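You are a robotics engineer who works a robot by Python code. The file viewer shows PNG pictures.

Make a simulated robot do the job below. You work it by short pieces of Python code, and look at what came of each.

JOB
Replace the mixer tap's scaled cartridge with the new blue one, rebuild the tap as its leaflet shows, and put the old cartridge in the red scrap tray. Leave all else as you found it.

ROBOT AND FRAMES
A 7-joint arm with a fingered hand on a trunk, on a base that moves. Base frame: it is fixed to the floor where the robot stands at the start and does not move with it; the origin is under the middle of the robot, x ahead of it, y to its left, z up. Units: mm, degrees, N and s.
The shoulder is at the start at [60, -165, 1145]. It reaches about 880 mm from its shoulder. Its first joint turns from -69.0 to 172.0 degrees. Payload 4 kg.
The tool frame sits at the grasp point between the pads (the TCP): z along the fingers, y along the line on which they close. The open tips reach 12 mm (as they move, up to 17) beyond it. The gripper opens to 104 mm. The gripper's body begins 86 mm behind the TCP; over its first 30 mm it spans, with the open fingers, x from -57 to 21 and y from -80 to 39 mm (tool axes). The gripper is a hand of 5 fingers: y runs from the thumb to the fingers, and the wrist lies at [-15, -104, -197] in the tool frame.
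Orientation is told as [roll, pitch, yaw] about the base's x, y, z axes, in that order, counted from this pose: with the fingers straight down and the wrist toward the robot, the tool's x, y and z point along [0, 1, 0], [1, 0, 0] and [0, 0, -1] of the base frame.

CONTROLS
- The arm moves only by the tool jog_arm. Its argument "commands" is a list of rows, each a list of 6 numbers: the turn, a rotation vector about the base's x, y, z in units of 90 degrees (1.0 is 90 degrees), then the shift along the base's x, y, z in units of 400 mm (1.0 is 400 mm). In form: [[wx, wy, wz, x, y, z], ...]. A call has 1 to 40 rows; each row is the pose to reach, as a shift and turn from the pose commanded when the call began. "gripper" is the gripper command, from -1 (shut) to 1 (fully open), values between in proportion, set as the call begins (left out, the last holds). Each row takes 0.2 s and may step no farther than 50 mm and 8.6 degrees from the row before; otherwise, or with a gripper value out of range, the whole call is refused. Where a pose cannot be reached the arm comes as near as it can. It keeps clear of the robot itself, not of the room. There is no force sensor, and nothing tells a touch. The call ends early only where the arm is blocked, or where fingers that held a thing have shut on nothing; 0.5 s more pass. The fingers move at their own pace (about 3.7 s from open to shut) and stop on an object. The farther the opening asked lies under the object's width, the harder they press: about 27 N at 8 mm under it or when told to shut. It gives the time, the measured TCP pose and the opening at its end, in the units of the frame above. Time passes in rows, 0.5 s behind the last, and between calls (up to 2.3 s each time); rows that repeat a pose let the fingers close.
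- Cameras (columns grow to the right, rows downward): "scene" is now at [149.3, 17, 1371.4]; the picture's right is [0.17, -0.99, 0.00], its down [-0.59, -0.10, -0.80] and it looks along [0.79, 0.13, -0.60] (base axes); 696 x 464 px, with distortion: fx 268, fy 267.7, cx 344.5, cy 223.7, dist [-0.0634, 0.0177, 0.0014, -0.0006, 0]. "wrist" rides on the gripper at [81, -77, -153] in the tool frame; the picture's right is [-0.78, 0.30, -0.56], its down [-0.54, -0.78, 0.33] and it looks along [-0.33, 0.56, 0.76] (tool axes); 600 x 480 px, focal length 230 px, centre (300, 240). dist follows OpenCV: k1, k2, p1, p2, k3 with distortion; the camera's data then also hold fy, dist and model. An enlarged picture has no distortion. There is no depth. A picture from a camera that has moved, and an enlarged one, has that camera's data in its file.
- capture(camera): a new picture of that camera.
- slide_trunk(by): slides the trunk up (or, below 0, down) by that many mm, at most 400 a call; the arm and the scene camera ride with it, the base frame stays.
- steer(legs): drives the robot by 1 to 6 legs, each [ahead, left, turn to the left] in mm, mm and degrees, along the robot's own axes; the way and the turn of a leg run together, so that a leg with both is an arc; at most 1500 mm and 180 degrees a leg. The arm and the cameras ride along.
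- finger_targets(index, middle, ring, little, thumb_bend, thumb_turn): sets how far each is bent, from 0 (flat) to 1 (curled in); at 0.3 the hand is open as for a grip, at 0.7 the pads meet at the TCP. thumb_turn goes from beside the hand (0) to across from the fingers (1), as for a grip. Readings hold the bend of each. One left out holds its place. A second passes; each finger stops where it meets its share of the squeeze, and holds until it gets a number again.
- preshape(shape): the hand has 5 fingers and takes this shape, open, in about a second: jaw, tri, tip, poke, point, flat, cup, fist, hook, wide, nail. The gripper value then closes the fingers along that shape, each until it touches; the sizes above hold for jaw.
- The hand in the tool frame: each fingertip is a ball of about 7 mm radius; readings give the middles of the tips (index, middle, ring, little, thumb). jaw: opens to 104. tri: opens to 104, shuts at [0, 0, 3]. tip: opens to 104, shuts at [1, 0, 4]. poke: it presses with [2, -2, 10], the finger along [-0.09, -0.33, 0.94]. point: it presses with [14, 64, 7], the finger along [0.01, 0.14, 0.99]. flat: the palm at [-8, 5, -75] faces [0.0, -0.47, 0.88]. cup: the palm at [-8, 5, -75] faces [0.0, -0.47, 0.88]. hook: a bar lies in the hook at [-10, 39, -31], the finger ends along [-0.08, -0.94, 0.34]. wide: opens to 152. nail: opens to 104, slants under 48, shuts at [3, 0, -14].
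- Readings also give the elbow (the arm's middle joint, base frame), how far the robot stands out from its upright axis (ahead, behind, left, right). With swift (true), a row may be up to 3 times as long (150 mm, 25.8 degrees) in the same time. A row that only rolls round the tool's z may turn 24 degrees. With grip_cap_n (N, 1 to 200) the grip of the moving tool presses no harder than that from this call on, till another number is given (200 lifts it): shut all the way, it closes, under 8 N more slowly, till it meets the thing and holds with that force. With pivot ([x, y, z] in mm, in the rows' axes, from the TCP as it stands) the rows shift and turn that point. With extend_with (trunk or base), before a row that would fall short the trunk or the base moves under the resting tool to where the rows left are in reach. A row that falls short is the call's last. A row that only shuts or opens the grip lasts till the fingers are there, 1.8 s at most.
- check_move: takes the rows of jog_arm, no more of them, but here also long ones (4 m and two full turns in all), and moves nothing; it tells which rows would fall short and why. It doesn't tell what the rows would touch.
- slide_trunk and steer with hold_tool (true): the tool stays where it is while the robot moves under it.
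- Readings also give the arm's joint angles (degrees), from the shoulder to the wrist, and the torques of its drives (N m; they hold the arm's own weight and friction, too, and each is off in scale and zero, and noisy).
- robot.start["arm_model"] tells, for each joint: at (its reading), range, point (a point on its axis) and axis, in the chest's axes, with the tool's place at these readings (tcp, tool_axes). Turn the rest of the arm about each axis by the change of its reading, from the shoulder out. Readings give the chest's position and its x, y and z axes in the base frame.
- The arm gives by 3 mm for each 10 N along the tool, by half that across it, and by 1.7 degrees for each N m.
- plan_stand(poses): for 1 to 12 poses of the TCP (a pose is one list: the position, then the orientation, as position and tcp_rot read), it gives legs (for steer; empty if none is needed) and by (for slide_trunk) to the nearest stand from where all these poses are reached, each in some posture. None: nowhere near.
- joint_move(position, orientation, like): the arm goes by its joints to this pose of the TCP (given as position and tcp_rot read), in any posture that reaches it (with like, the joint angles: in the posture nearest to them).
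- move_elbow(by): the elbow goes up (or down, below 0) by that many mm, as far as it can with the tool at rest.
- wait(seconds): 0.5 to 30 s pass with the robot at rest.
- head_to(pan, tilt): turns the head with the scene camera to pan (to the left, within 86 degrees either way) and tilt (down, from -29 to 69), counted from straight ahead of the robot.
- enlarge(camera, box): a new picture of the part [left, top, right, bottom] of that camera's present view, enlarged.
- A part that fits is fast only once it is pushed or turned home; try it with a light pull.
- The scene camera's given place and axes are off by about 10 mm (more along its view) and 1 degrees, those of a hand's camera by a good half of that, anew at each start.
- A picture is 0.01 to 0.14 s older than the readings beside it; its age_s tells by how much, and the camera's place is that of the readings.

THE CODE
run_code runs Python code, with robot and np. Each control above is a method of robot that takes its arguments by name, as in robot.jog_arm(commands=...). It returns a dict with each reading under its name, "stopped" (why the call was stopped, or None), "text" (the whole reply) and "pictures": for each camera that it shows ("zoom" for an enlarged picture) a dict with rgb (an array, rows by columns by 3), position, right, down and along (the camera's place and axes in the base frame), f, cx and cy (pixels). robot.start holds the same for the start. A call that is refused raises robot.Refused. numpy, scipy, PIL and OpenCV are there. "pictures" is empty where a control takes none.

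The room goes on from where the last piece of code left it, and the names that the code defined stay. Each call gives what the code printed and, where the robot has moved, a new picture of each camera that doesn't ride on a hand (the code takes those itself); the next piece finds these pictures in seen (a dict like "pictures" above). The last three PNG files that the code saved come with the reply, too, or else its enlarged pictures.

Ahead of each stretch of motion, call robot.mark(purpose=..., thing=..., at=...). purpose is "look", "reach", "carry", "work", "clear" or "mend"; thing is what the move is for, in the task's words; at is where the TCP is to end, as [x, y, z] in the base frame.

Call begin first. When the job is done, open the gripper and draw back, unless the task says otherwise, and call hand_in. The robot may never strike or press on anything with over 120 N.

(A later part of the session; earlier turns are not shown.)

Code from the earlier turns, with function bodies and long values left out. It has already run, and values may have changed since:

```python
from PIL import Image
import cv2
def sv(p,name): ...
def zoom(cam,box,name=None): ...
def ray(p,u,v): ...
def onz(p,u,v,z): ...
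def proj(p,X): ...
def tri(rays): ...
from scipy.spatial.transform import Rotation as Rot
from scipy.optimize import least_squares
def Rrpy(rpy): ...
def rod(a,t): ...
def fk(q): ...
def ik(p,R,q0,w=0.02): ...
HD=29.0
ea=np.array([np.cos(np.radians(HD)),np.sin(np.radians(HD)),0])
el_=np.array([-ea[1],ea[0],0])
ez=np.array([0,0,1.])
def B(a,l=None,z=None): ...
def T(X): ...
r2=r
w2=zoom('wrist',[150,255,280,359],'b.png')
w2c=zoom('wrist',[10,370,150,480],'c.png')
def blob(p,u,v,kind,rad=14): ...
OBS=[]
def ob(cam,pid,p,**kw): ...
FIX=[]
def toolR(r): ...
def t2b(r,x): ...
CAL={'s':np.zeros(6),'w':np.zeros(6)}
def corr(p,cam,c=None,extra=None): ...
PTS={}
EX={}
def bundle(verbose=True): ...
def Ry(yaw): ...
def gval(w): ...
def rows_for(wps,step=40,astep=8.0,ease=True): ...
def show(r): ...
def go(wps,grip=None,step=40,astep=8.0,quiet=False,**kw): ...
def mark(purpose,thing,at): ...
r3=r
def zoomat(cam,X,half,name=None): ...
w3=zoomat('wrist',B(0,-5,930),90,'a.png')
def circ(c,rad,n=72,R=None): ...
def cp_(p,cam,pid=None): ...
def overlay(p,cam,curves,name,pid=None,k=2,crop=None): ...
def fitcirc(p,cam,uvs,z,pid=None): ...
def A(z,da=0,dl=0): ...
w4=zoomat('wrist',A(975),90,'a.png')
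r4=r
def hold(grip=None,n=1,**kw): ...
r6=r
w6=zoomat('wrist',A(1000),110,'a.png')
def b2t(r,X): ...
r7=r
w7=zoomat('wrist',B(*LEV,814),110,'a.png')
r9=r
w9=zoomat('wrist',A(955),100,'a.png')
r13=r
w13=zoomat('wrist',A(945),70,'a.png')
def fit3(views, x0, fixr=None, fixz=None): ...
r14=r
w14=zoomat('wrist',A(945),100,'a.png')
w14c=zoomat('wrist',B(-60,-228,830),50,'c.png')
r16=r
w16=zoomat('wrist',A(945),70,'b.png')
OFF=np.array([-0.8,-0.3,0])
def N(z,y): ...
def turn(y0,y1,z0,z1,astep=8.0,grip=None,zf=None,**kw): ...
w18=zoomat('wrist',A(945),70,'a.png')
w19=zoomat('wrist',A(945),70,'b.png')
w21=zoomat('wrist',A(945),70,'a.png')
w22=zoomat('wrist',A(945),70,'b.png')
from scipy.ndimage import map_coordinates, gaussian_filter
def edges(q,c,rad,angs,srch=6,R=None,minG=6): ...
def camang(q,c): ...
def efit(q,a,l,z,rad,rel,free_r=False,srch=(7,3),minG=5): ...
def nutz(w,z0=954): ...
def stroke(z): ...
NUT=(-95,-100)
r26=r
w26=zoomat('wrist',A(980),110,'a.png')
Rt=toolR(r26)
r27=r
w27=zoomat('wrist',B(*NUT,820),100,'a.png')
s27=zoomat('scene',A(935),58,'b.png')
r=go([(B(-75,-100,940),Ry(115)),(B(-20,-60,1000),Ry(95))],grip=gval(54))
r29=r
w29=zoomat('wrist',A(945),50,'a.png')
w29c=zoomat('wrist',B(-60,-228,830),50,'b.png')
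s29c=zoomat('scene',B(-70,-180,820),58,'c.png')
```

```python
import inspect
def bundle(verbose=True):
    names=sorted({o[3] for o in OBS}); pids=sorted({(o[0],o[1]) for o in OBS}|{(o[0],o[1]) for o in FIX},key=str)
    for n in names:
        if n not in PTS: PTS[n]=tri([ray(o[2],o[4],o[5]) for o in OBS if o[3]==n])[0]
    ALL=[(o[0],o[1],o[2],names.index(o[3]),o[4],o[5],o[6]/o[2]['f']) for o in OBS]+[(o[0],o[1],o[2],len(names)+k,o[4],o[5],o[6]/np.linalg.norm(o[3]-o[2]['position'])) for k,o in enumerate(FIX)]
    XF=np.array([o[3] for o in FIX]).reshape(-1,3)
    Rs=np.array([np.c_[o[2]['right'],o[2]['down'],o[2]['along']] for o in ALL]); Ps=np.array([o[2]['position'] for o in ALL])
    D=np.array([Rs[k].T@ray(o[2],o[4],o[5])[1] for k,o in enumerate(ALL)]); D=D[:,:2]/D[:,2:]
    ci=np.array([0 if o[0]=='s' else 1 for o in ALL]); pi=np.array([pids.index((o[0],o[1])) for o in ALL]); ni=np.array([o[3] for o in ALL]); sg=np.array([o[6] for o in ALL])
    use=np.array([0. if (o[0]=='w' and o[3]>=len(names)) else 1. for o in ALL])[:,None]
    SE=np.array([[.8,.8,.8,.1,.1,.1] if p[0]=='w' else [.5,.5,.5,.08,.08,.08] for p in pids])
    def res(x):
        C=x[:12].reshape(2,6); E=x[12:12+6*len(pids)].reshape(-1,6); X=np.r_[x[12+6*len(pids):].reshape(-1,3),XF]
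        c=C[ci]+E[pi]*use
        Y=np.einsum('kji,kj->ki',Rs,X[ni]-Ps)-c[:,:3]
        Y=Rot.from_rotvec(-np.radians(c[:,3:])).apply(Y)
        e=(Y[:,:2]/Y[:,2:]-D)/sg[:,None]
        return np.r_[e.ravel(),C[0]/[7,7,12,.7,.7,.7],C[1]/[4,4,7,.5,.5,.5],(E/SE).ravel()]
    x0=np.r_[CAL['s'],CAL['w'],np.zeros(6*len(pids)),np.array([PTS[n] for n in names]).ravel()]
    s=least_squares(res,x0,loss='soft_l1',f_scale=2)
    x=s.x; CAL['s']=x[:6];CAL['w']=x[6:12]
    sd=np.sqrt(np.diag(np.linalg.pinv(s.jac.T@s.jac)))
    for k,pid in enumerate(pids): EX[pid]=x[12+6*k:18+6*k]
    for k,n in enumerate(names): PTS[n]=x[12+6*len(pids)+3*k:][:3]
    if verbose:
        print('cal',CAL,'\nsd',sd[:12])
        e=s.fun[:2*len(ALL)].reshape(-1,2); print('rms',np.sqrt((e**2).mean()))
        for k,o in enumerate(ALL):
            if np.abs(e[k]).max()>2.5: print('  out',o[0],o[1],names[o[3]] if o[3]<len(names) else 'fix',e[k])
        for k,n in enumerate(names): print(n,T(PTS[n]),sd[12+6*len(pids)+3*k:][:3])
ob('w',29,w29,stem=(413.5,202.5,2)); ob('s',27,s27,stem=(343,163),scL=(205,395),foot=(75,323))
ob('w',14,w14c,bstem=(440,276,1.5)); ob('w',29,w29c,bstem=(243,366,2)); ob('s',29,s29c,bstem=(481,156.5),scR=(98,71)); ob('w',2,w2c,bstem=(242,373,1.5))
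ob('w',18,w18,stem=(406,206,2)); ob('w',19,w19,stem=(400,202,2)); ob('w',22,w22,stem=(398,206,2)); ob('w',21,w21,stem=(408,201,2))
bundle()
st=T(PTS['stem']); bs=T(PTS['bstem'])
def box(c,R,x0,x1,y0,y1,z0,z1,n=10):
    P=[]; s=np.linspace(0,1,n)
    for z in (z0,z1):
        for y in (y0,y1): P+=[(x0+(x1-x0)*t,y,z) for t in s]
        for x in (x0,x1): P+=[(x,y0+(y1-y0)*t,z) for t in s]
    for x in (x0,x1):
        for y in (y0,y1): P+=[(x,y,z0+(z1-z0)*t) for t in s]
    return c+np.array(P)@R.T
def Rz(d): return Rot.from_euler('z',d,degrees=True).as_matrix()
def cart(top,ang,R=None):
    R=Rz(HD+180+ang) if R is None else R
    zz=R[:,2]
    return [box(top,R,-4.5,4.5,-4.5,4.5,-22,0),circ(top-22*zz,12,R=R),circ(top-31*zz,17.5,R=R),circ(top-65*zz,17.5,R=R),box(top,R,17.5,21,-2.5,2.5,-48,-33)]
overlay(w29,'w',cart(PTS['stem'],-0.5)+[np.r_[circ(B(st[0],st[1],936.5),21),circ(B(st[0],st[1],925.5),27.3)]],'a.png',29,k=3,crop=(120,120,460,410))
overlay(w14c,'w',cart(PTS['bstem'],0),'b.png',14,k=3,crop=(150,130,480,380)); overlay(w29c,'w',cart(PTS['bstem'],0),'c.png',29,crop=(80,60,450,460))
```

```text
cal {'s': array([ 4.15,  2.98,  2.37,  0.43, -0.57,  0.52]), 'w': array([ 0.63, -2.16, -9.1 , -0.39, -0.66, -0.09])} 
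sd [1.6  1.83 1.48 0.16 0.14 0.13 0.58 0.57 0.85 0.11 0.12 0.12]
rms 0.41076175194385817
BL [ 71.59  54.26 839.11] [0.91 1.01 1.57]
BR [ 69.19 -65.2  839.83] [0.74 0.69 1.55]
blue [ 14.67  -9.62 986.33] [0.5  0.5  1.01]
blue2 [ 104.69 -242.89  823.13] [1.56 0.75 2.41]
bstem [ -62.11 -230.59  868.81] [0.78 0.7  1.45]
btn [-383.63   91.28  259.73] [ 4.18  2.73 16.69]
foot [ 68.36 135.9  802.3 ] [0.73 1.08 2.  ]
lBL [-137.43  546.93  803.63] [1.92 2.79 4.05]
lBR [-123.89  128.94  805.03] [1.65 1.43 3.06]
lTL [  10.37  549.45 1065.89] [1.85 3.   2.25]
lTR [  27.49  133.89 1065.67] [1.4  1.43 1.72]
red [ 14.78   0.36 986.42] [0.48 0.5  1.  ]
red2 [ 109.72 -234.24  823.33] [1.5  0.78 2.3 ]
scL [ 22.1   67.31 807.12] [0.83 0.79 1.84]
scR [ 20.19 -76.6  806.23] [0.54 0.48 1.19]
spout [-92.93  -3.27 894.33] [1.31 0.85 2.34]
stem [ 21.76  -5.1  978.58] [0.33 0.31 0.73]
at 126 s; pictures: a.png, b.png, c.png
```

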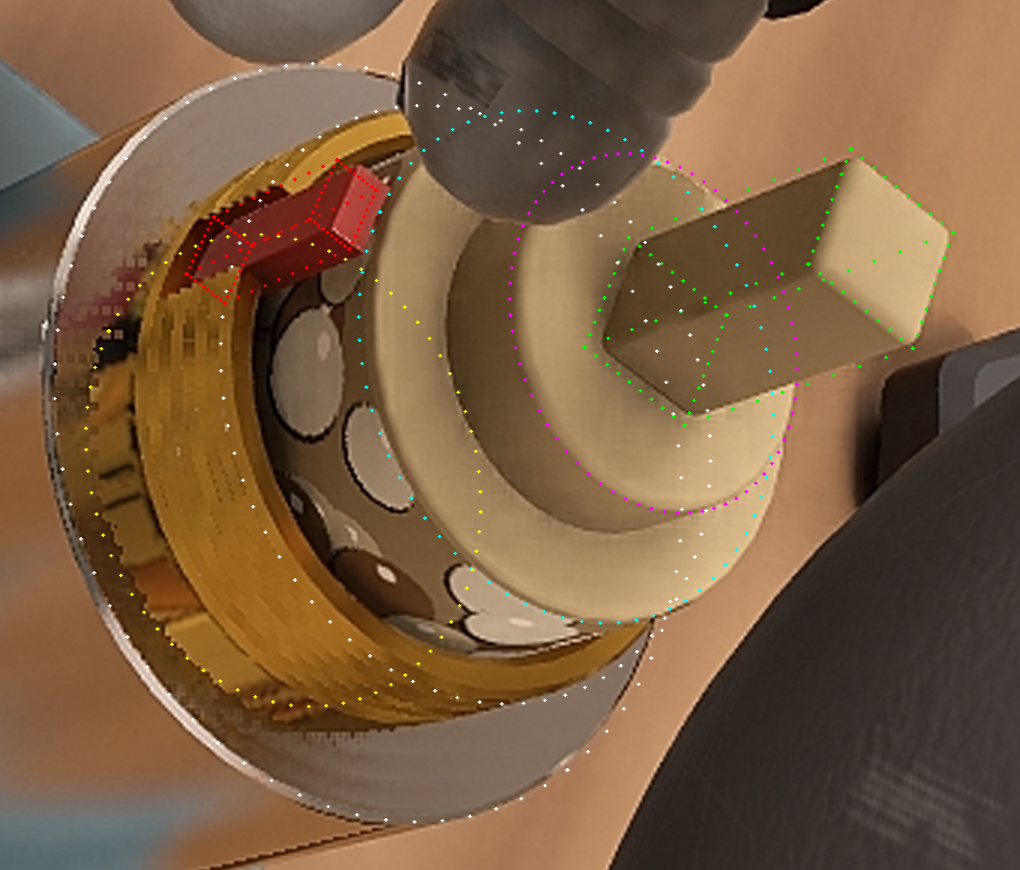

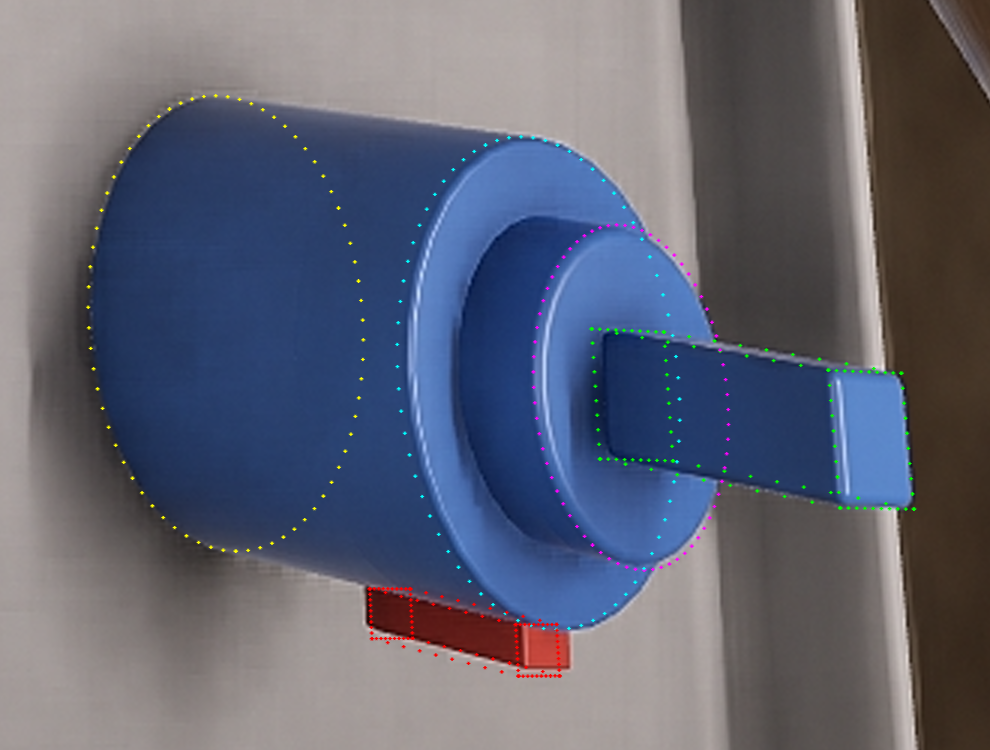

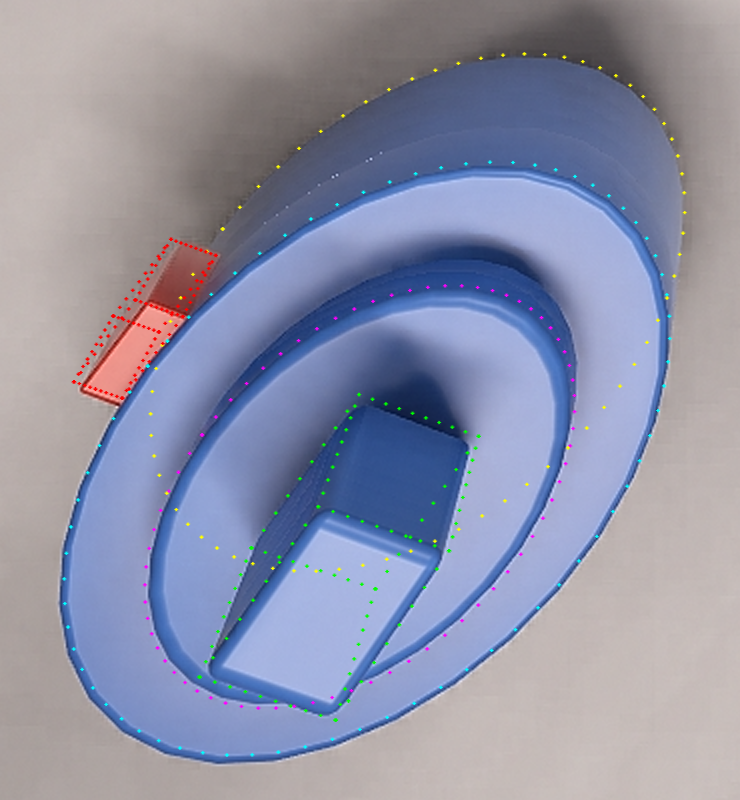

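```python
def cart(top,ang,R=None):
    R=Rz(HD+180+ang) if R is None else R
    zz=R[:,2]
    return [box(top,R,-4.4,4.4,-4.4,4.4,-21.3,0),circ(top-21.5*zz,11.6,R=R),circ(top-30.2*zz,17.4,R=R),circ(top-65*zz,17.4,R=R),box(top,R,17.4,20.4,-2.5,2.5,-48,-32)]
AXIS=np.array([21.7,-5.1])
r=go([(N(1005,90)-10*el_-6*ea,Ry(90),30),(N(985,90),Ry(90),20),(N(949,90),Ry(90),13)],grip=gval(50)); r30=r
w30=zoomat('wrist',A(945),70); s30=zoomat('scene',A(945),58)
r=hold(-1); r31=r
w31=zoomat('wrist',A(945),70,'a.png'); s31=zoomat('scene',A(945),58,'b.png')
```

```text
t 127.9 stop None T [ 21.54  -4.05 949.1 ] cmd [ 20.9  -4.8 949. ] rot [ 0.  -0.1 89.8] w 49.2
   tips [[9.3, 31.8, 4.3], [-8.5, 31.7, 3.8], [0.0, -33.3, 3.8]] q [78.0, 33.8, -91.0, 88.4, 105.3, -53.0, -44.6] tq [16.6, -0.03, 8.23, 1.64, 0.4, 0.6, 0.04]
t 129.7 stop None T [ 21.25  -5.6  947.8 ] cmd [ 20.9  -4.8 949. ] rot [ 0.  -0.1 89.8] w 23.3
   tips [[11.0, 18.5, 3.4], [-9.7, 19.7, 3.5], [0.0, -22.1, 2.8]] q [78.0, 33.8, -91.0, 88.5, 105.3, -53.0, -44.5] tq [17.41, -0.71, 8.63, 1.5, 0.48, 0.82, 0.03]
at 130 s; pictures: scene, a.png, b.png
```

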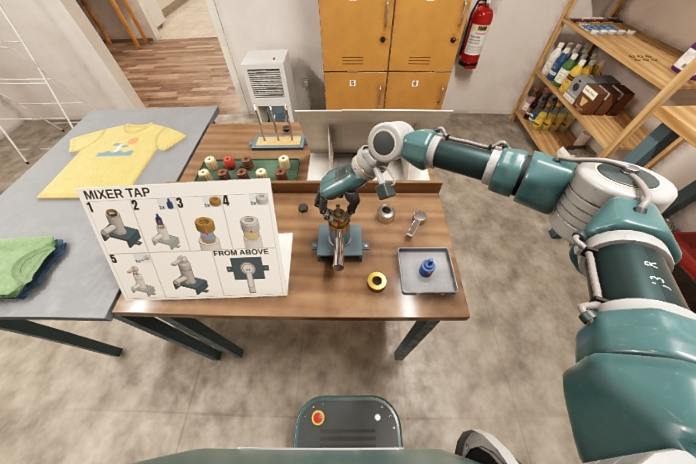

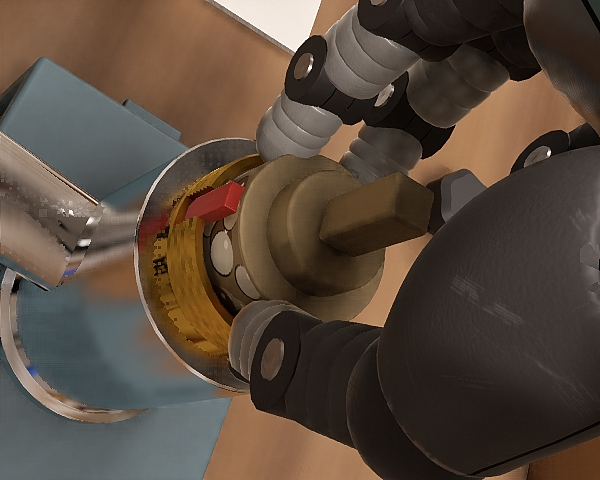

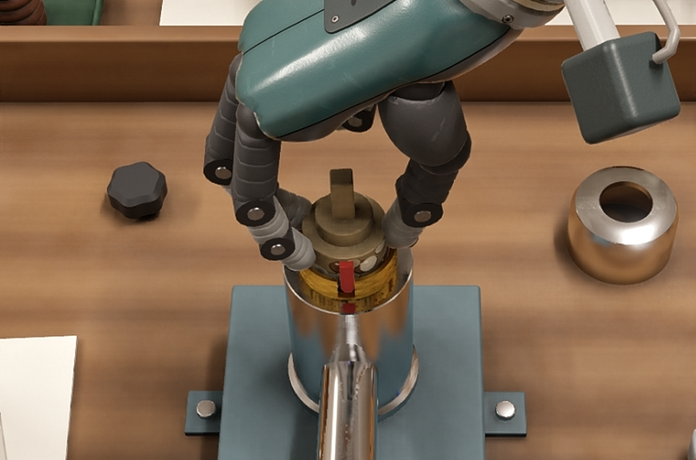

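```python
mark('work','old cartridge',A(995))
r=go([(N(965,90),Ry(90),4),(N(995,90),Ry(90),10)]); r32=r
w32=zoomat('wrist',A(970),80,'a.png'); s32=zoomat('scene',A(965),58,'b.png')
```

```text
t 131.6 stop None T [ 21.    -5.01 994.9 ] cmd [ 20.9  -4.8 995. ] rot [-0.1 -0.1 89.8] w 22.4
   tips [[8.1, 18.8, 4.2], [-8.8, 20.3, 4.9], [0.0, -22.1, 2.8]] q [82.9, 34.8, -90.1, 90.7, 107.6, -56.0, -41.8] tq [16.51, -0.54, 8.63, 0.83, 0.63, 0.5, 0.0]
at 132 s; pictures: scene, a.png, b.png
```

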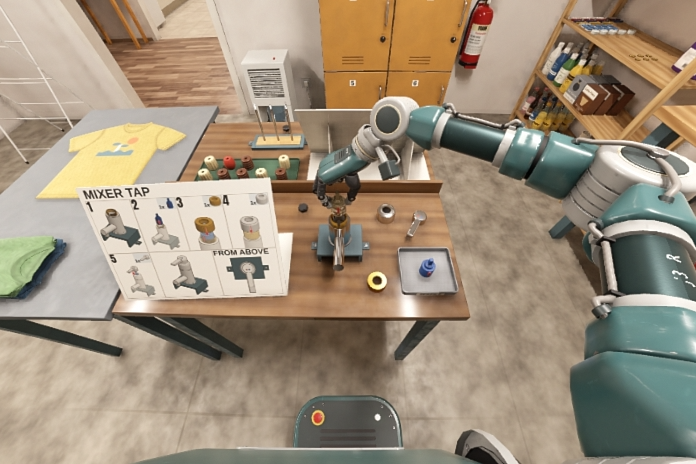

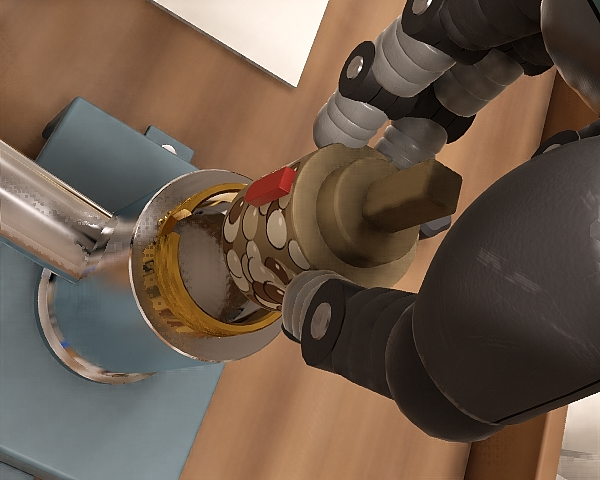

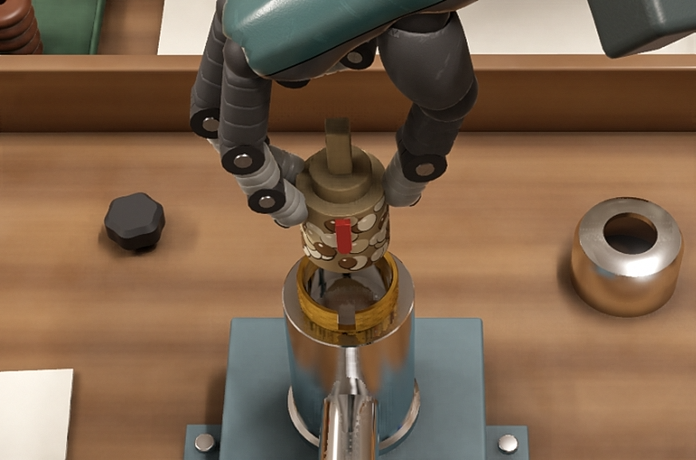

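```python
OLD=(50,-140)
mark('carry','old cartridge',B(*OLD,836))
r=go([(B(35,-75,990),Ry(90)),(B(47,-130,945),Ry(90)),(B(*OLD,885),Ry(90)),(B(*OLD,852),Ry(90),17),(B(*OLD,836),Ry(90),6)]); r33=r
w33=zoomat('wrist',B(*OLD,830),80,'a.png'); s33=zoomat('scene',A(925),58,'b.png'); s33c=zoomat('scene',B(-20,-170,820),58,'c.png')
```

```text
t 134.7 stop None T [  50.1  -139.82  836.  ] cmd [  50. -140.  836.] rot [-0.1 -0.1 90. ] w 22.4
   tips [[8.1, 18.8, 4.2], [-8.8, 20.3, 4.9], [0.0, -22.1, 2.8]] q [65.5, 40.3, -87.7, 71.0, 114.1, -55.4, -74.9] tq [16.04, 2.38, 7.56, 1.67, 0.83, 0.11, 0.0]
at 135 s; pictures: scene, a.png, b.png, c.png
```

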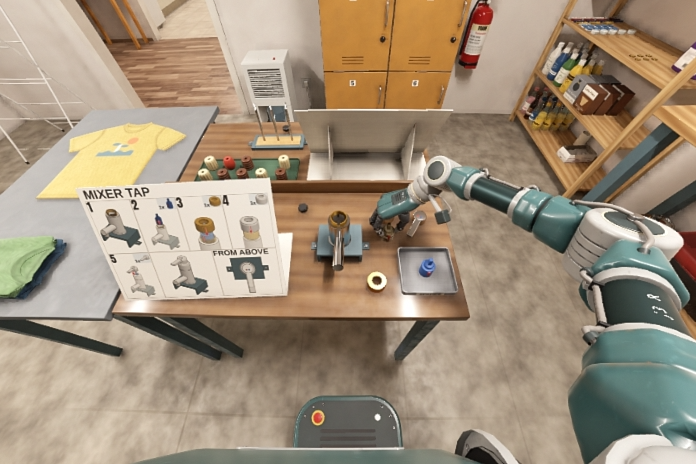

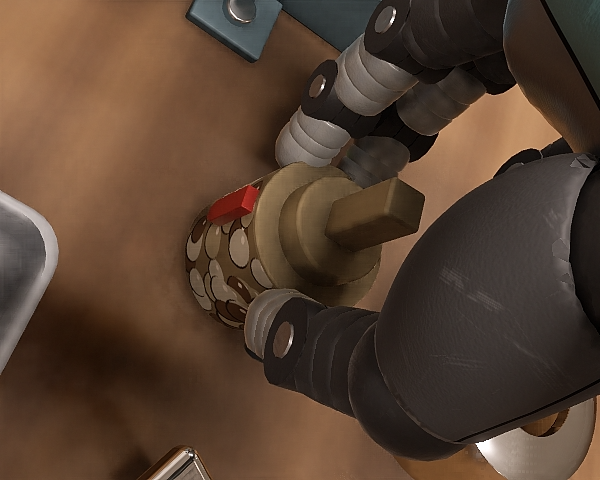

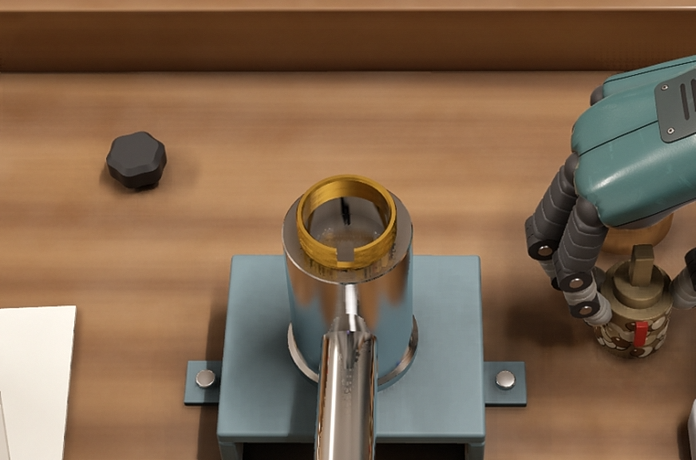

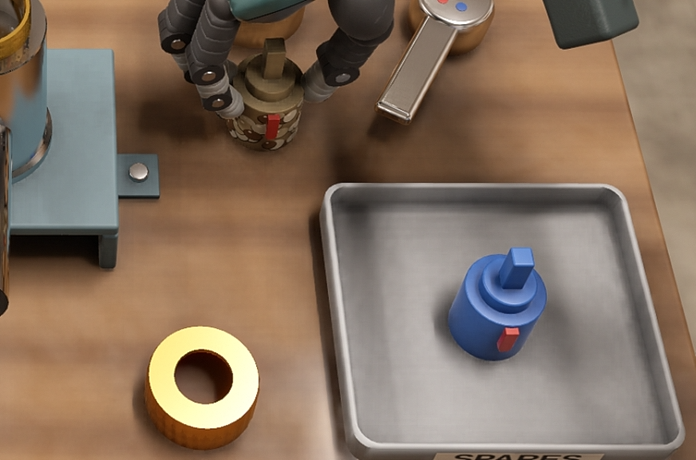

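```python
mark('clear','old cartridge',B(*OLD,895))
r=go([(B(*OLD,835),Ry(90))],grip=gval(50),quiet=True)
r=go([(B(*OLD,895),Ry(90),20)],quiet=True); w34=zoomat('wrist',B(*OLD,835),70); r34=r
bs=T(PTS['bstem']); PB=B(bs[0],bs[1],0)-Ry(91)@OFF
mark('reach','new blue cartridge',PB+839.2*ez)
r=go([(B(10,-172,912),Ry(90)),(B(-45,-217,910),Ry(91)),(PB+888*ez,Ry(91),30),(PB+839.2*ez,Ry(91),13)]); r35=r
w35=zoomat('wrist',B(bs[0],bs[1],835.2),70,'a.png'); s35=zoomat('scene',B(-20,-200,830),58,'b.png'); sv(w30,'c.png')
```

```text
t 139.0 stop None T [ -62.84 -230.31  839.4 ] cmd [ -62.92 -230.31  839.2 ] rot [ 0.1 -0.2 90.7] w 50.1
   tips [[9.3, 31.3, 3.8], [-8.6, 32.3, 3.9], [-0.1, -34.4, 3.4]] q [60.7, 63.1, -88.8, 93.8, 114.4, -51.6, -78.5] tq [11.59, 4.69, 7.05, 2.33, 0.57, 0.21, 0.07]
at 139 s; pictures: scene, a.png, b.png, c.png
```

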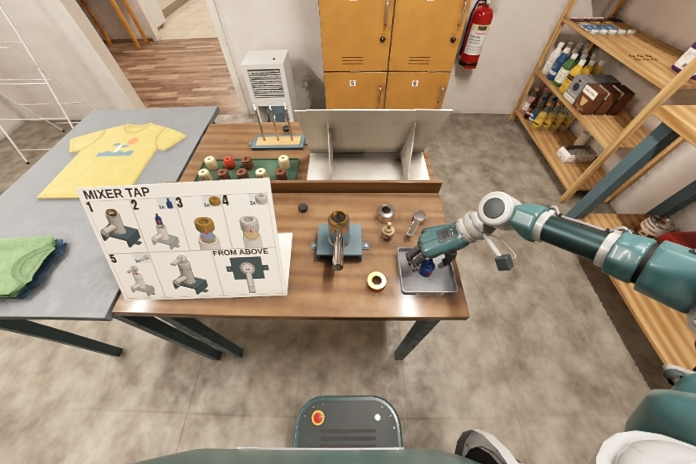

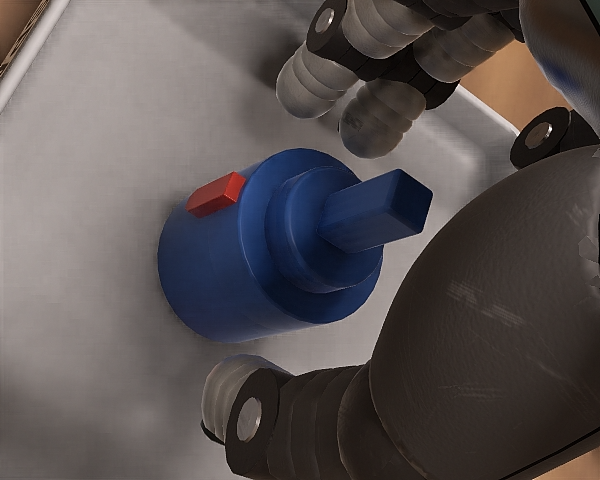

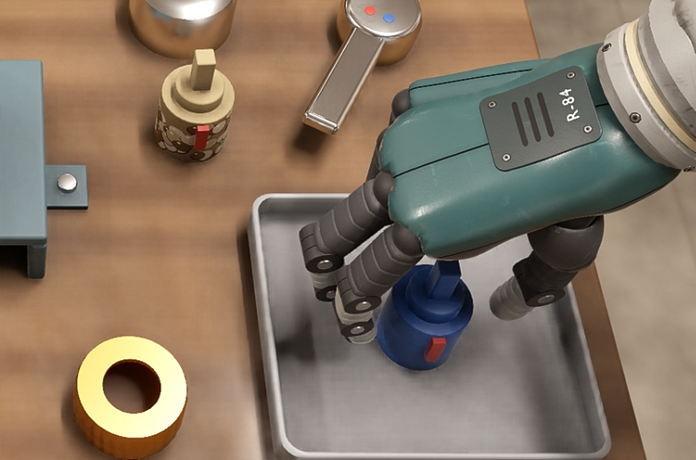

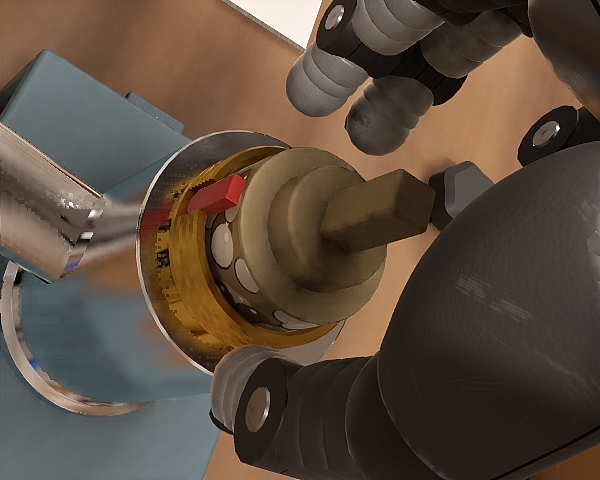

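```python
prs=[(w2,r2),(w3,r3),(w4,r4),(w6,r6),(w7,r7),(w9,r9),(w13,r13),(w14,r14),(w16,r16),(w29,r29),(w30,r30),(w35,r35),(w27,r27)]
MP=np.mean([b2t(r_,w_['position']) for w_,r_ in prs],0); MR=Rot.from_matrix([toolR(r_).T@np.c_[w_['right'],w_['down'],w_['along']] for w_,r_ in prs]).mean().as_matrix()
print(MP,np.std([b2t(r_,w_['position']) for w_,r_ in prs],0))
def toolcam(p):
    q=dict(p); q['position']=MP; q['right'],q['down'],q['along']=MR.T; return corr(q,'w')
FL=np.diag([1.,-1,-1])  # object frame (z up, x = tool x) in the tool frame
def seg(a,b,n=8,m=0.15):
    a=np.array(a,float);b=np.array(b,float); return [(a+(b-a)*t,(b-a)/np.linalg.norm(b-a)) for t in np.linspace(m,1-m,n)]
def arc(z,rad,a0,a1,st=6):
    return [(np.array([rad*np.cos(t),rad*np.sin(t),z]),np.array([-np.sin(t),np.cos(t),0])) for t in np.radians(np.arange(a0,a1,st))]
def mfit(views,t0,R0m,prior=(3,3,3,3,3,3),srch=(12,7,4,3),minG=3.0,name=None,k=2):
    # views: (camera, [(point,tangent)]) ; pose = t0+dt, exp(dr) R0m
    ims=[gaussian_filter(q['rgb'].astype(float),(0.8,0.8,0)) for q,_ in views]; x=np.zeros(6); t0=np.array(t0,float)
    def pose(x): return t0+x[:3],Rot.from_rotvec(np.radians(x[3:])).as_matrix()@R0m
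    for sr in srch:
        t,R=pose(x); M=[]
        for (q,mod),im in zip(views,ims):
            P=np.array([m[0] for m in mod]);Tn=np.array([m[1] for m in mod])
            p0=proj(q,t+P@R.T); tt=proj(q,t+(P+0.1*Tn)@R.T)-p0; tt/=np.linalg.norm(tt,axis=1)[:,None]; n=np.c_[tt[:,1],-tt[:,0]]
            sc=min(1,q['f']/np.linalg.norm(t-q['position'])/5); s=np.arange(-max(sr*sc,2),max(sr*sc,2)+.01,.25)
            pr=0
            for j in (-1.5,0,1.5):
                Q=p0[:,None]+s[None,:,None]*n[:,None]+j*tt[:,None]
                pr=pr+np.array([map_coordinates(im[...,c],[Q[...,1],Q[...,0]],order=1,mode='nearest') for c in range(3)])/3
            g=gaussian_filter(np.linalg.norm(np.gradient(pr,.25,axis=2),axis=0),(0,2)); i=g.argmax(1); ok=(g.max(1)>minG)&(i>0)&(i<len(s)-1)
            M.append((q,P[ok],(p0+s[i][:,None]*n)[ok],n[ok]))
        def f(x):
            t,R=pose(x); e=np.concatenate([((proj(q,t+P@R.T)-E)*n).sum(1) for q,P,E,n in M]); c=max(0.7,sr/5)
            return np.r_[np.sign(e)*c*np.sqrt(np.log1p((e/c)**2))/1.5,x/np.array(prior)]
        so=least_squares(f,x); x=so.x
    t,R=pose(x)
    if name:
        outs=[]
        for (q,mod),(q_,P,E,n) in zip(views,M):
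            im=cv2.resize(np.ascontiguousarray(q['rgb']),None,fx=k,fy=k,interpolation=cv2.INTER_CUBIC)
            uv=(proj(q,t+np.array([m[0] for m in mod])@R.T)+.5)*k-.5
            for u,v in (E+.5)*k-.5: cv2.circle(im,(int(u*16),int(v*16)),18,(255,0,255),-1,cv2.LINE_AA,4)
            for u,v in uv: cv2.circle(im,(int(u*16),int(v*16)),18,(0,255,0),-1,cv2.LINE_AA,4)
            lo=np.maximum(uv.min(0)-60,0).astype(int); hi=(uv.max(0)+60).astype(int); outs.append(im[lo[1]:hi[1],lo[0]:hi[0]])
        H=max(o.shape[0] for o in outs); Image.fromarray(np.concatenate([np.pad(o,((0,H-o.shape[0]),(0,0),(0,0))) for o in outs],1)).save(name)
    return t,R,x[3:],sum(len(m[1]) for m in M),round(float(np.median(np.abs(so.fun))*1.5),2)
# cartridge model, origin at the stem's top, seen from azimuth +45
def cartmod(bottom=True,az=45):
    m=arc(-30.3,17.45,az-165,az+60)+arc(-21.6,11.6,az-130,az+100,8)+arc(-30,11.6,az-70,az+70,8)
    m+=seg((4.4,-4.4,-21),(4.4,-4.4,0))+seg((-4.4,4.4,-21),(-4.4,4.4,0))+seg((4.4,-4.4,-.1),(-4.4,-4.4,-.1),5)+seg((-4.4,-4.4,-.1),(-4.4,4.4,-.1),5)
    m+=seg((20.4,-2.5,-48),(20.4,-2.5,-32))+seg((17.4,2.5,-48),(17.4,2.5,-32))
    if bottom: m+=arc(-64.7,17.45,az-75,az+45)
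    return m
for w,n,bt in [(w30,'a.png',False),(w35,'b.png',True),(w32,'c.png',True)]:
    t,R,a,n_,e=mfit([(toolcam(w),cartmod(bt))],[-0.8,-0.3,-29.6],FL,prior=(3,3,3,3,3,3) if w is w32 else (3,3,3,.15,.15,3),name=n); print(t,a,n_,e)
```

```text
[  81.17  -76.88 -153.25] [0.64 0.69 0.87]
[ -0.45  -0.15 -30.4 ] [-0.04  0.01  0.95] 96 0.45
[ -1.1    1.01 -30.71] [ 0.03 -0.02  0.26] 120 0.43
[ -1.01   1.24 -30.15] [ 0.68  0.04 -2.37] 123 0.41
at 139 s; pictures: a.png, b.png, c.png
```

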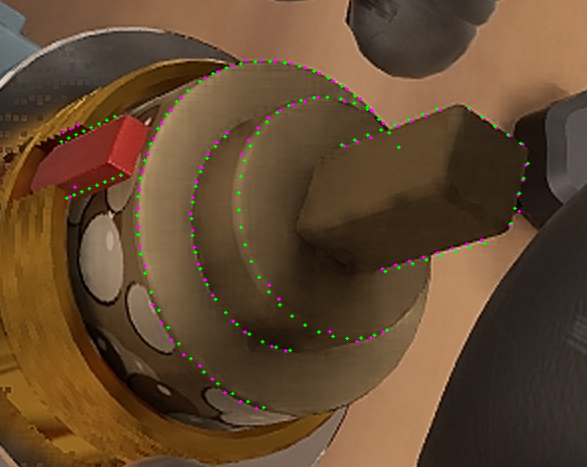

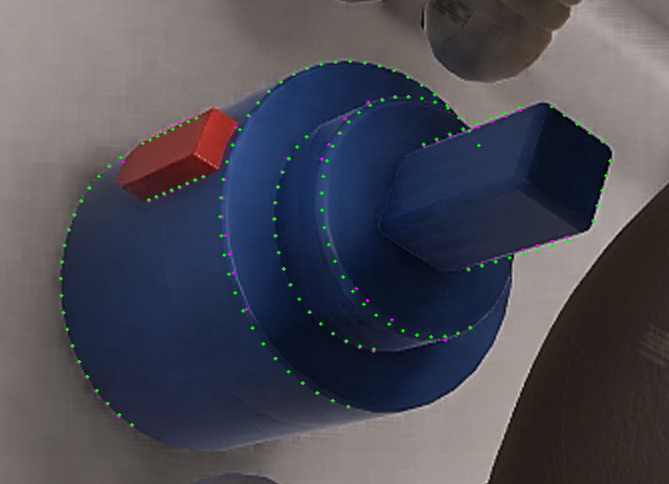

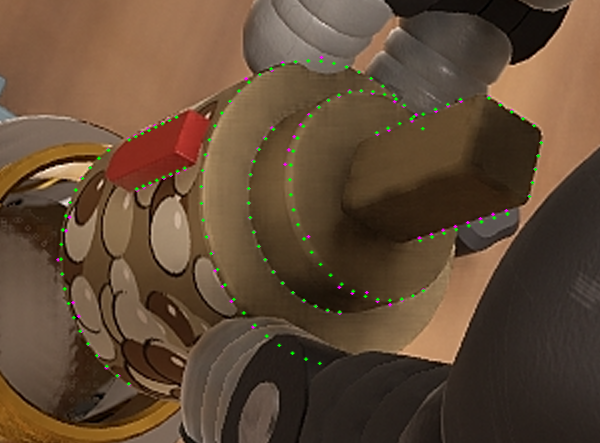

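```python
r=hold(-1); w36=zoomat('wrist',B(bs[0],bs[1],835.2),70); r36=r
t,R,a,n_,e=mfit([(toolcam(w36),cartmod())],[-0.8,0.5,-30.3],FL); print(t,a,n_,e)
assert np.abs(a[:2]).max()<6 and r['width']>18
mark('carry','new blue cartridge',A(949))
r=go([(PB+875*ez,Ry(91),18),(B(-50,-200,945),Ry(91)),(B(-15,-105,995),Ry(90)),(N(997,90)-20*el_-7*ea,Ry(90),35),(N(993,90),Ry(90),12),(N(980.5,90),Ry(90),7)]); r37=r
w37=zoomat('wrist',A(965),75,'a.png'); s37=zoomat('scene',A(955),58,'b.png')
t,R,a,n_,e=mfit([(toolcam(w37),cartmod())],t,FL,name='c.png'); print(t,a,n_,e)
```

```text
t 140.8 stop None T [ -63.01 -230.22  839.8 ] cmd [ -62.92 -230.31  839.2 ] rot [ 0.1 -0.2 90.8] w 21.6
   tips [[10.4, 17.2, 3.7], [-10.1, 18.8, 3.6], [-0.4, -23.1, 2.9]] q [60.8, 63.2, -88.8, 93.9, 114.3, -51.5, -78.4] tq [11.79, 4.33, 7.32, 2.02, 0.71, 0.13, 0.03]
[ -1.33  -0.79 -30.97] [-0.14 -0.97 -1.99] 109 0.49
t 144.0 stop None T [ 20.92  -5.99 980.  ] cmd [ 20.9  -4.8 980.5] rot [-0.2 -0.2 89.9] w 21.0
   tips [[10.4, 17.2, 3.7], [-9.7, 18.4, 3.7], [-1.0, -23.7, 2.8]] q [79.6, 34.5, -87.9, 90.2, 105.0, -56.5, -42.1] tq [16.62, -0.38, 8.32, 1.48, 0.43, 0.64, 0.08]
[ -2.02  -0.59 -30.43] [-0.03  0.03 -2.86] 125 0.47
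at 144 s; pictures: scene, a.png, b.png, c.png
```

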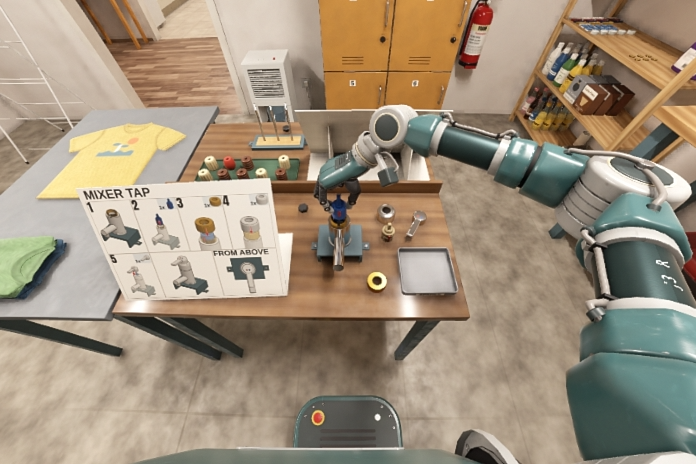

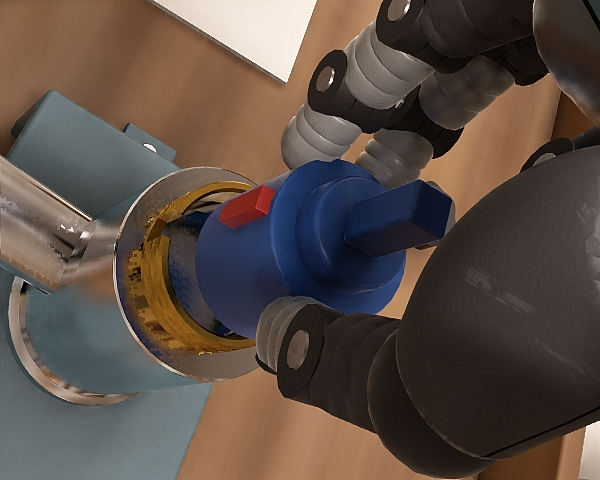

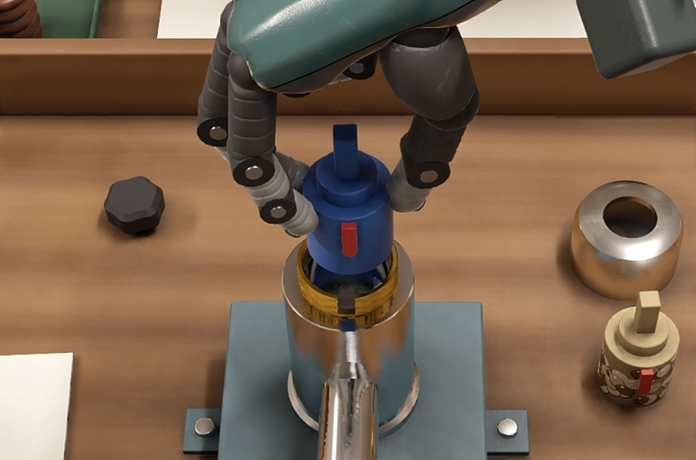

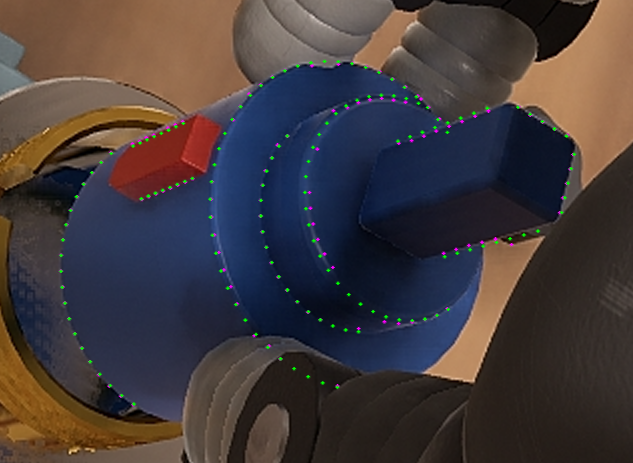

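```python
def bodymod(az=45): return arc(0,27.3,az-95,az+55,4)
def bodyfit(w,z,t0=(-0.8,-0.3),name=None):
    return mfit([(toolcam(w),bodymod())],[t0[0],t0[1],z-925.5],FL,prior=(4,4,.02,.02,.02,.02),srch=(8,5,3),name=name)
for w,z in [(w30,949),(w31,949),(w32,995),(w37,980.5)]:
    o=bodyfit(w,z-0.4,name='a.png'); print(o[0],o[3:])
tc=t.copy()
# scene camera check
ims=[]
q=corr(s37,'s')
ob_=mfit([(q,arc(0,27.3,-100,100,5))],A(925.5),Rz(HD+180),prior=(4,4,.02,.02,.02,.02),name='b.png',k=5); print(T(ob_[0]),ob_[3:])
mod=arc(-64.7,17.45,-60,60,5)+arc(-30.3,17.45,110,160,5)+arc(-30.3,17.45,200,250,5)+seg((20.4,-2.5,-48),(20.4,-2.5,-32))+seg((20.4,2.5,-48),(20.4,2.5,-32))+seg((4.4,4.4,0),(-4.4,4.4,0))+seg((4.4,-4.4,0),(-4.4,-4.4,0))+seg((-4.4,4.4,0),(-4.4,-4.4,0))
oc_=mfit([(q,mod)],A(980.1+30.4),Rz(HD+180+2.8),prior=(4,4,.02,2,2,3),name='c.png',k=5); print(T(oc_[0]),T(oc_[0]-65*oc_[1][:,2]),oc_[2:])
```

```text
[-0.25 -0.1  23.1 ] (36, 0.22)
[-0.62  0.4  23.1 ] (38, 0.28)
[-0.33  0.45 69.1 ] (27, 0.09)
[ 0.05  0.59 54.6 ] (33, 0.28)
[ 21.29  -5.27 925.5 ] (33, 0.13)
[  23.82   -6.4  1010.5 ] [ 24.29  -6.34 945.5 ] (array([ 0.24, -0.34,  0.31]), 76, 0.19)
at 144 s; pictures: a.png, b.png, c.png
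```

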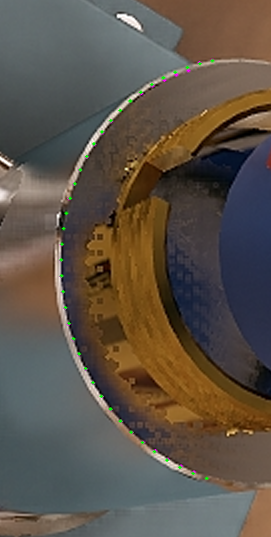

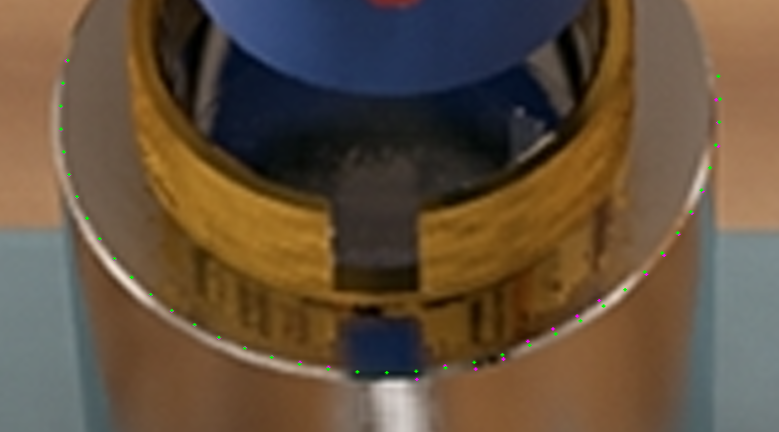

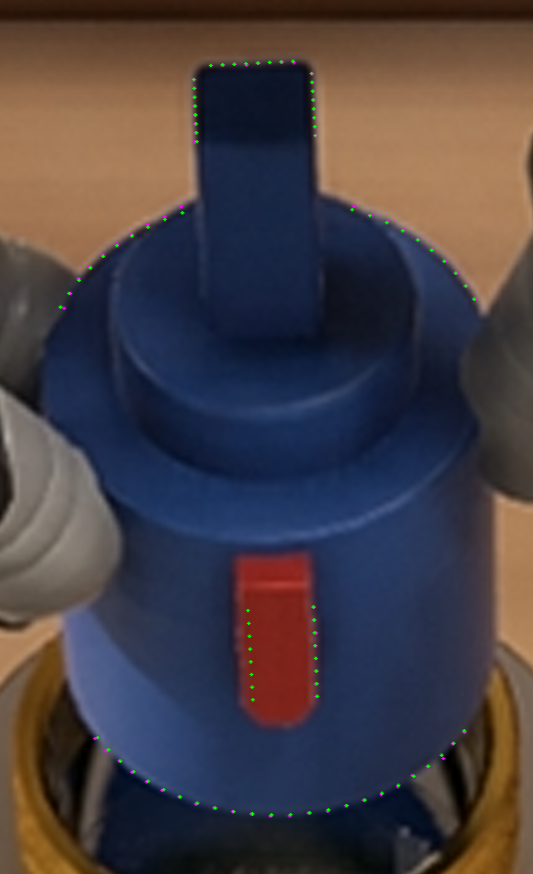

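```python
PC=N(0,90)-2.0*ea+1.1*el_; RC=Ry(86.7)
r=go([(PC+976*ez,RC,3),(PC+965*ez,RC,3)]); r38=r
w38=zoomat('wrist',A(955),75,'a.png'); s38=zoomat('scene',A(955),58,'b.png')
t,R,a,n_,e=mfit([(toolcam(w38),cartmod(False))],tc,FL); print(t,a,n_,e); print(bodyfit(w38,964.6,t[:2])[0])
```

```text
t 145.6 stop None T [ 18.8   -4.25 964.6 ] cmd [ 18.9  -3.7 965. ] rot [ 0.  -0.3 86.9] w 20.8
   tips [[10.5, 15.9, 4.5], [-9.7, 18.4, 3.7], [0.1, -23.6, 3.0]] q [79.3, 34.9, -90.2, 91.2, 103.2, -52.8, -38.8] tq [16.27, 0.69, 8.3, 1.7, 0.44, 0.57, 0.05]
[ -2.01  -0.28 -29.69] [-0.14 -0.07 -2.96] 95 0.67
[-2.21 -0.97 39.1 ]
at 146 s; pictures: scene, a.png, b.png
```

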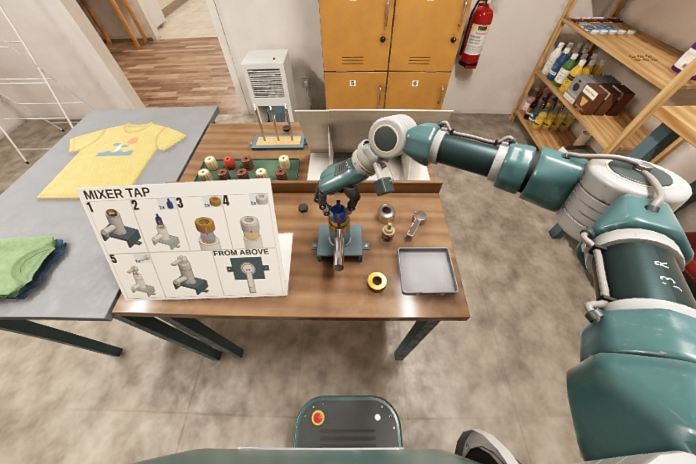

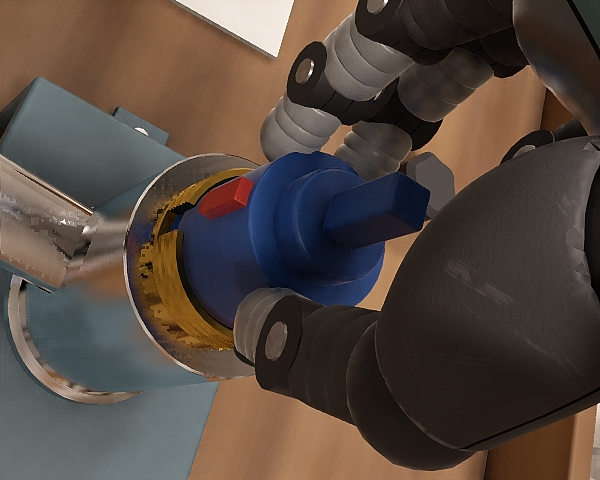

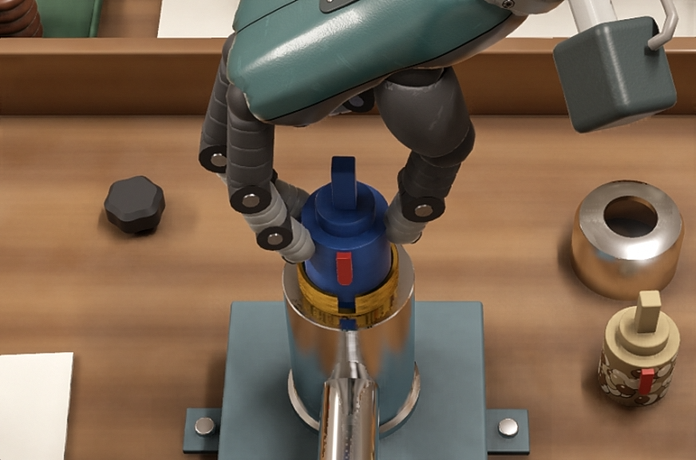

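```python
mark('work','new blue cartridge',A(947))
PC=PC-0.2*el_+0.2*ea
r=go([(PC+945.5*ez,RC,3)]); r39=r
w39=zoomat('wrist',A(945),70,'a.png'); s39=zoomat('scene',A(945),58,'b.png')
def seat(w,t0):
    t,R,a,n_,e=mfit([(toolcam(w),cartmod(False))],t0,FL,prior=(3,3,3,.3,.3,3))
    q=toolcam(w); b=mfit([(q,bodymod())],[t[0],t[1],t[2]+53.1],FL,prior=(4,4,.02,.02,.02,.02),srch=(8,5,3))[0]
    d=b-q['position']; s=(t[:2]-b[:2])@d[:2]/(d[:2]@d[:2]); bb=b+s*d
    print(t,a,'stem top above rim',round(bb[2]-t[2],2),'side',(bb-t)[:2])
seat(w39,tc); seat(w30,(-.5,0,-30)); seat(w31,(-.5,0,-30))
```

```text
t 147.3 stop None T [ 19.04  -3.81 948.2 ] cmd [ 19.1  -3.9 945.5] rot [-0.1 -0.4 86.9] w 20.9
   tips [[8.4, 17.3, 3.8], [-8.7, 17.8, 3.8], [0.5, -23.8, 3.1]] q [77.4, 34.6, -90.4, 90.4, 102.3, -51.5, -39.8] tq [14.07, 0.51, 6.63, 1.5, 0.28, 0.12, 0.02]
[ -2.43  -0.23 -29.36] [ 0.02 -0.06 -1.65] stem top above rim 53.05 side [-0.51 -0.56]
[ -0.43  -0.16 -30.43] [-0.07  0.05  3.06] stem top above rim 53.58 side [0.09 0.1 ]
[ -0.82   0.94 -30.5 ] [0.05 0.08 3.43] stem top above rim 54.28 side [-0.2  -0.21]
at 147 s; pictures: scene, a.png, b.png
```

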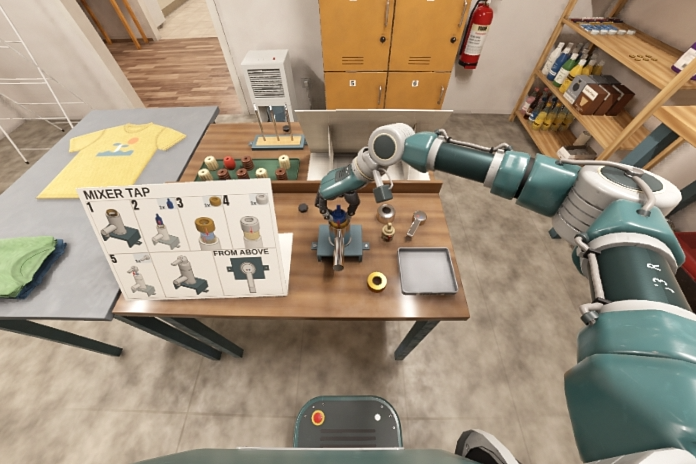

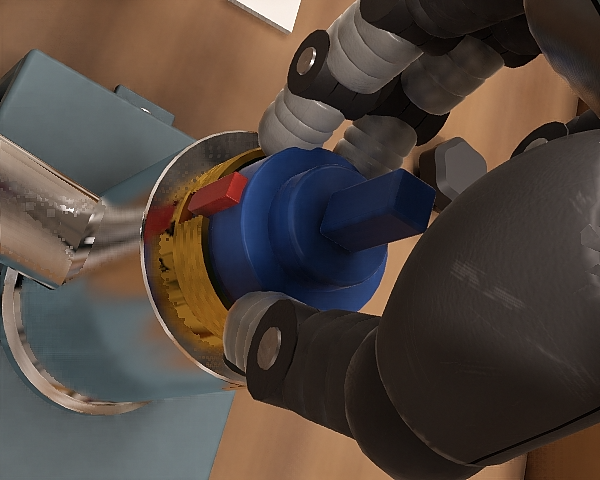

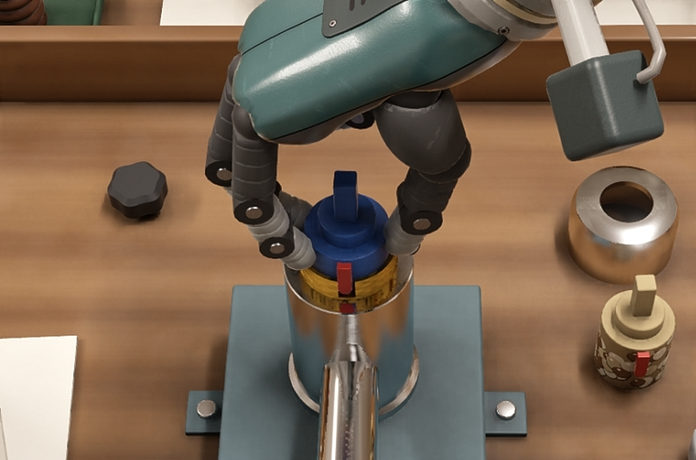

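```python
mark('clear','new blue cartridge',A(1005))
r=go([(PC+948*ez,RC)],grip=gval(50),quiet=True)
r=go([(PC+1005*ez,RC,20)],grip=gval(64),quiet=True); w40=zoomat('wrist',A(950),60,'c.png'); r40=r
mark('reach','brass nut',B(*NUT,816.5))
r=go([(B(-25,-65,1005),Ry(102)),(B(-80,-98,950),Ry(123)),(B(*NUT,875),Ry(135)),(B(*NUT,845),Ry(135),30),(B(*NUT,816.5),Ry(135),14)]); r41=r
w41=zoomat('wrist',B(*NUT,815),70,'a.png'); s41=zoomat('scene',A(935),58)
def nutmod(az=45): return arc(0,23.5,az-160,az+60,5)+arc(0,12.5,0,360,8)+arc(-22.3,24.2,az-70,az+40,5)
o=mfit([(toolcam(w41),nutmod())],[-1,-.5,-6.2],FL,prior=(3,3,2,.2,.2,.01),name='b.png'); print(o[0],o[2:])
```

```text
t 151.8 stop None T [-95.18 -99.31 816.6 ] cmd [ -95.  -100.   816.5] rot [ -0.2  -0.2 134.8] w 62.8
   tips [[8.9, 38.8, 3.9], [-9.5, 38.9, 4.4], [0.0, -40.0, 3.6]] q [63.2, 40.3, -92.8, 89.1, 108.5, -69.3, -96.2] tq [14.06, 2.09, 7.0, 2.77, 0.74, 0.0, 0.06]
[-1.8  -0.56 -7.44] (array([ 0.07,  0.02, -0.  ]), 107, 0.27)
at 152 s; pictures: scene, c.png, a.png, b.png
```

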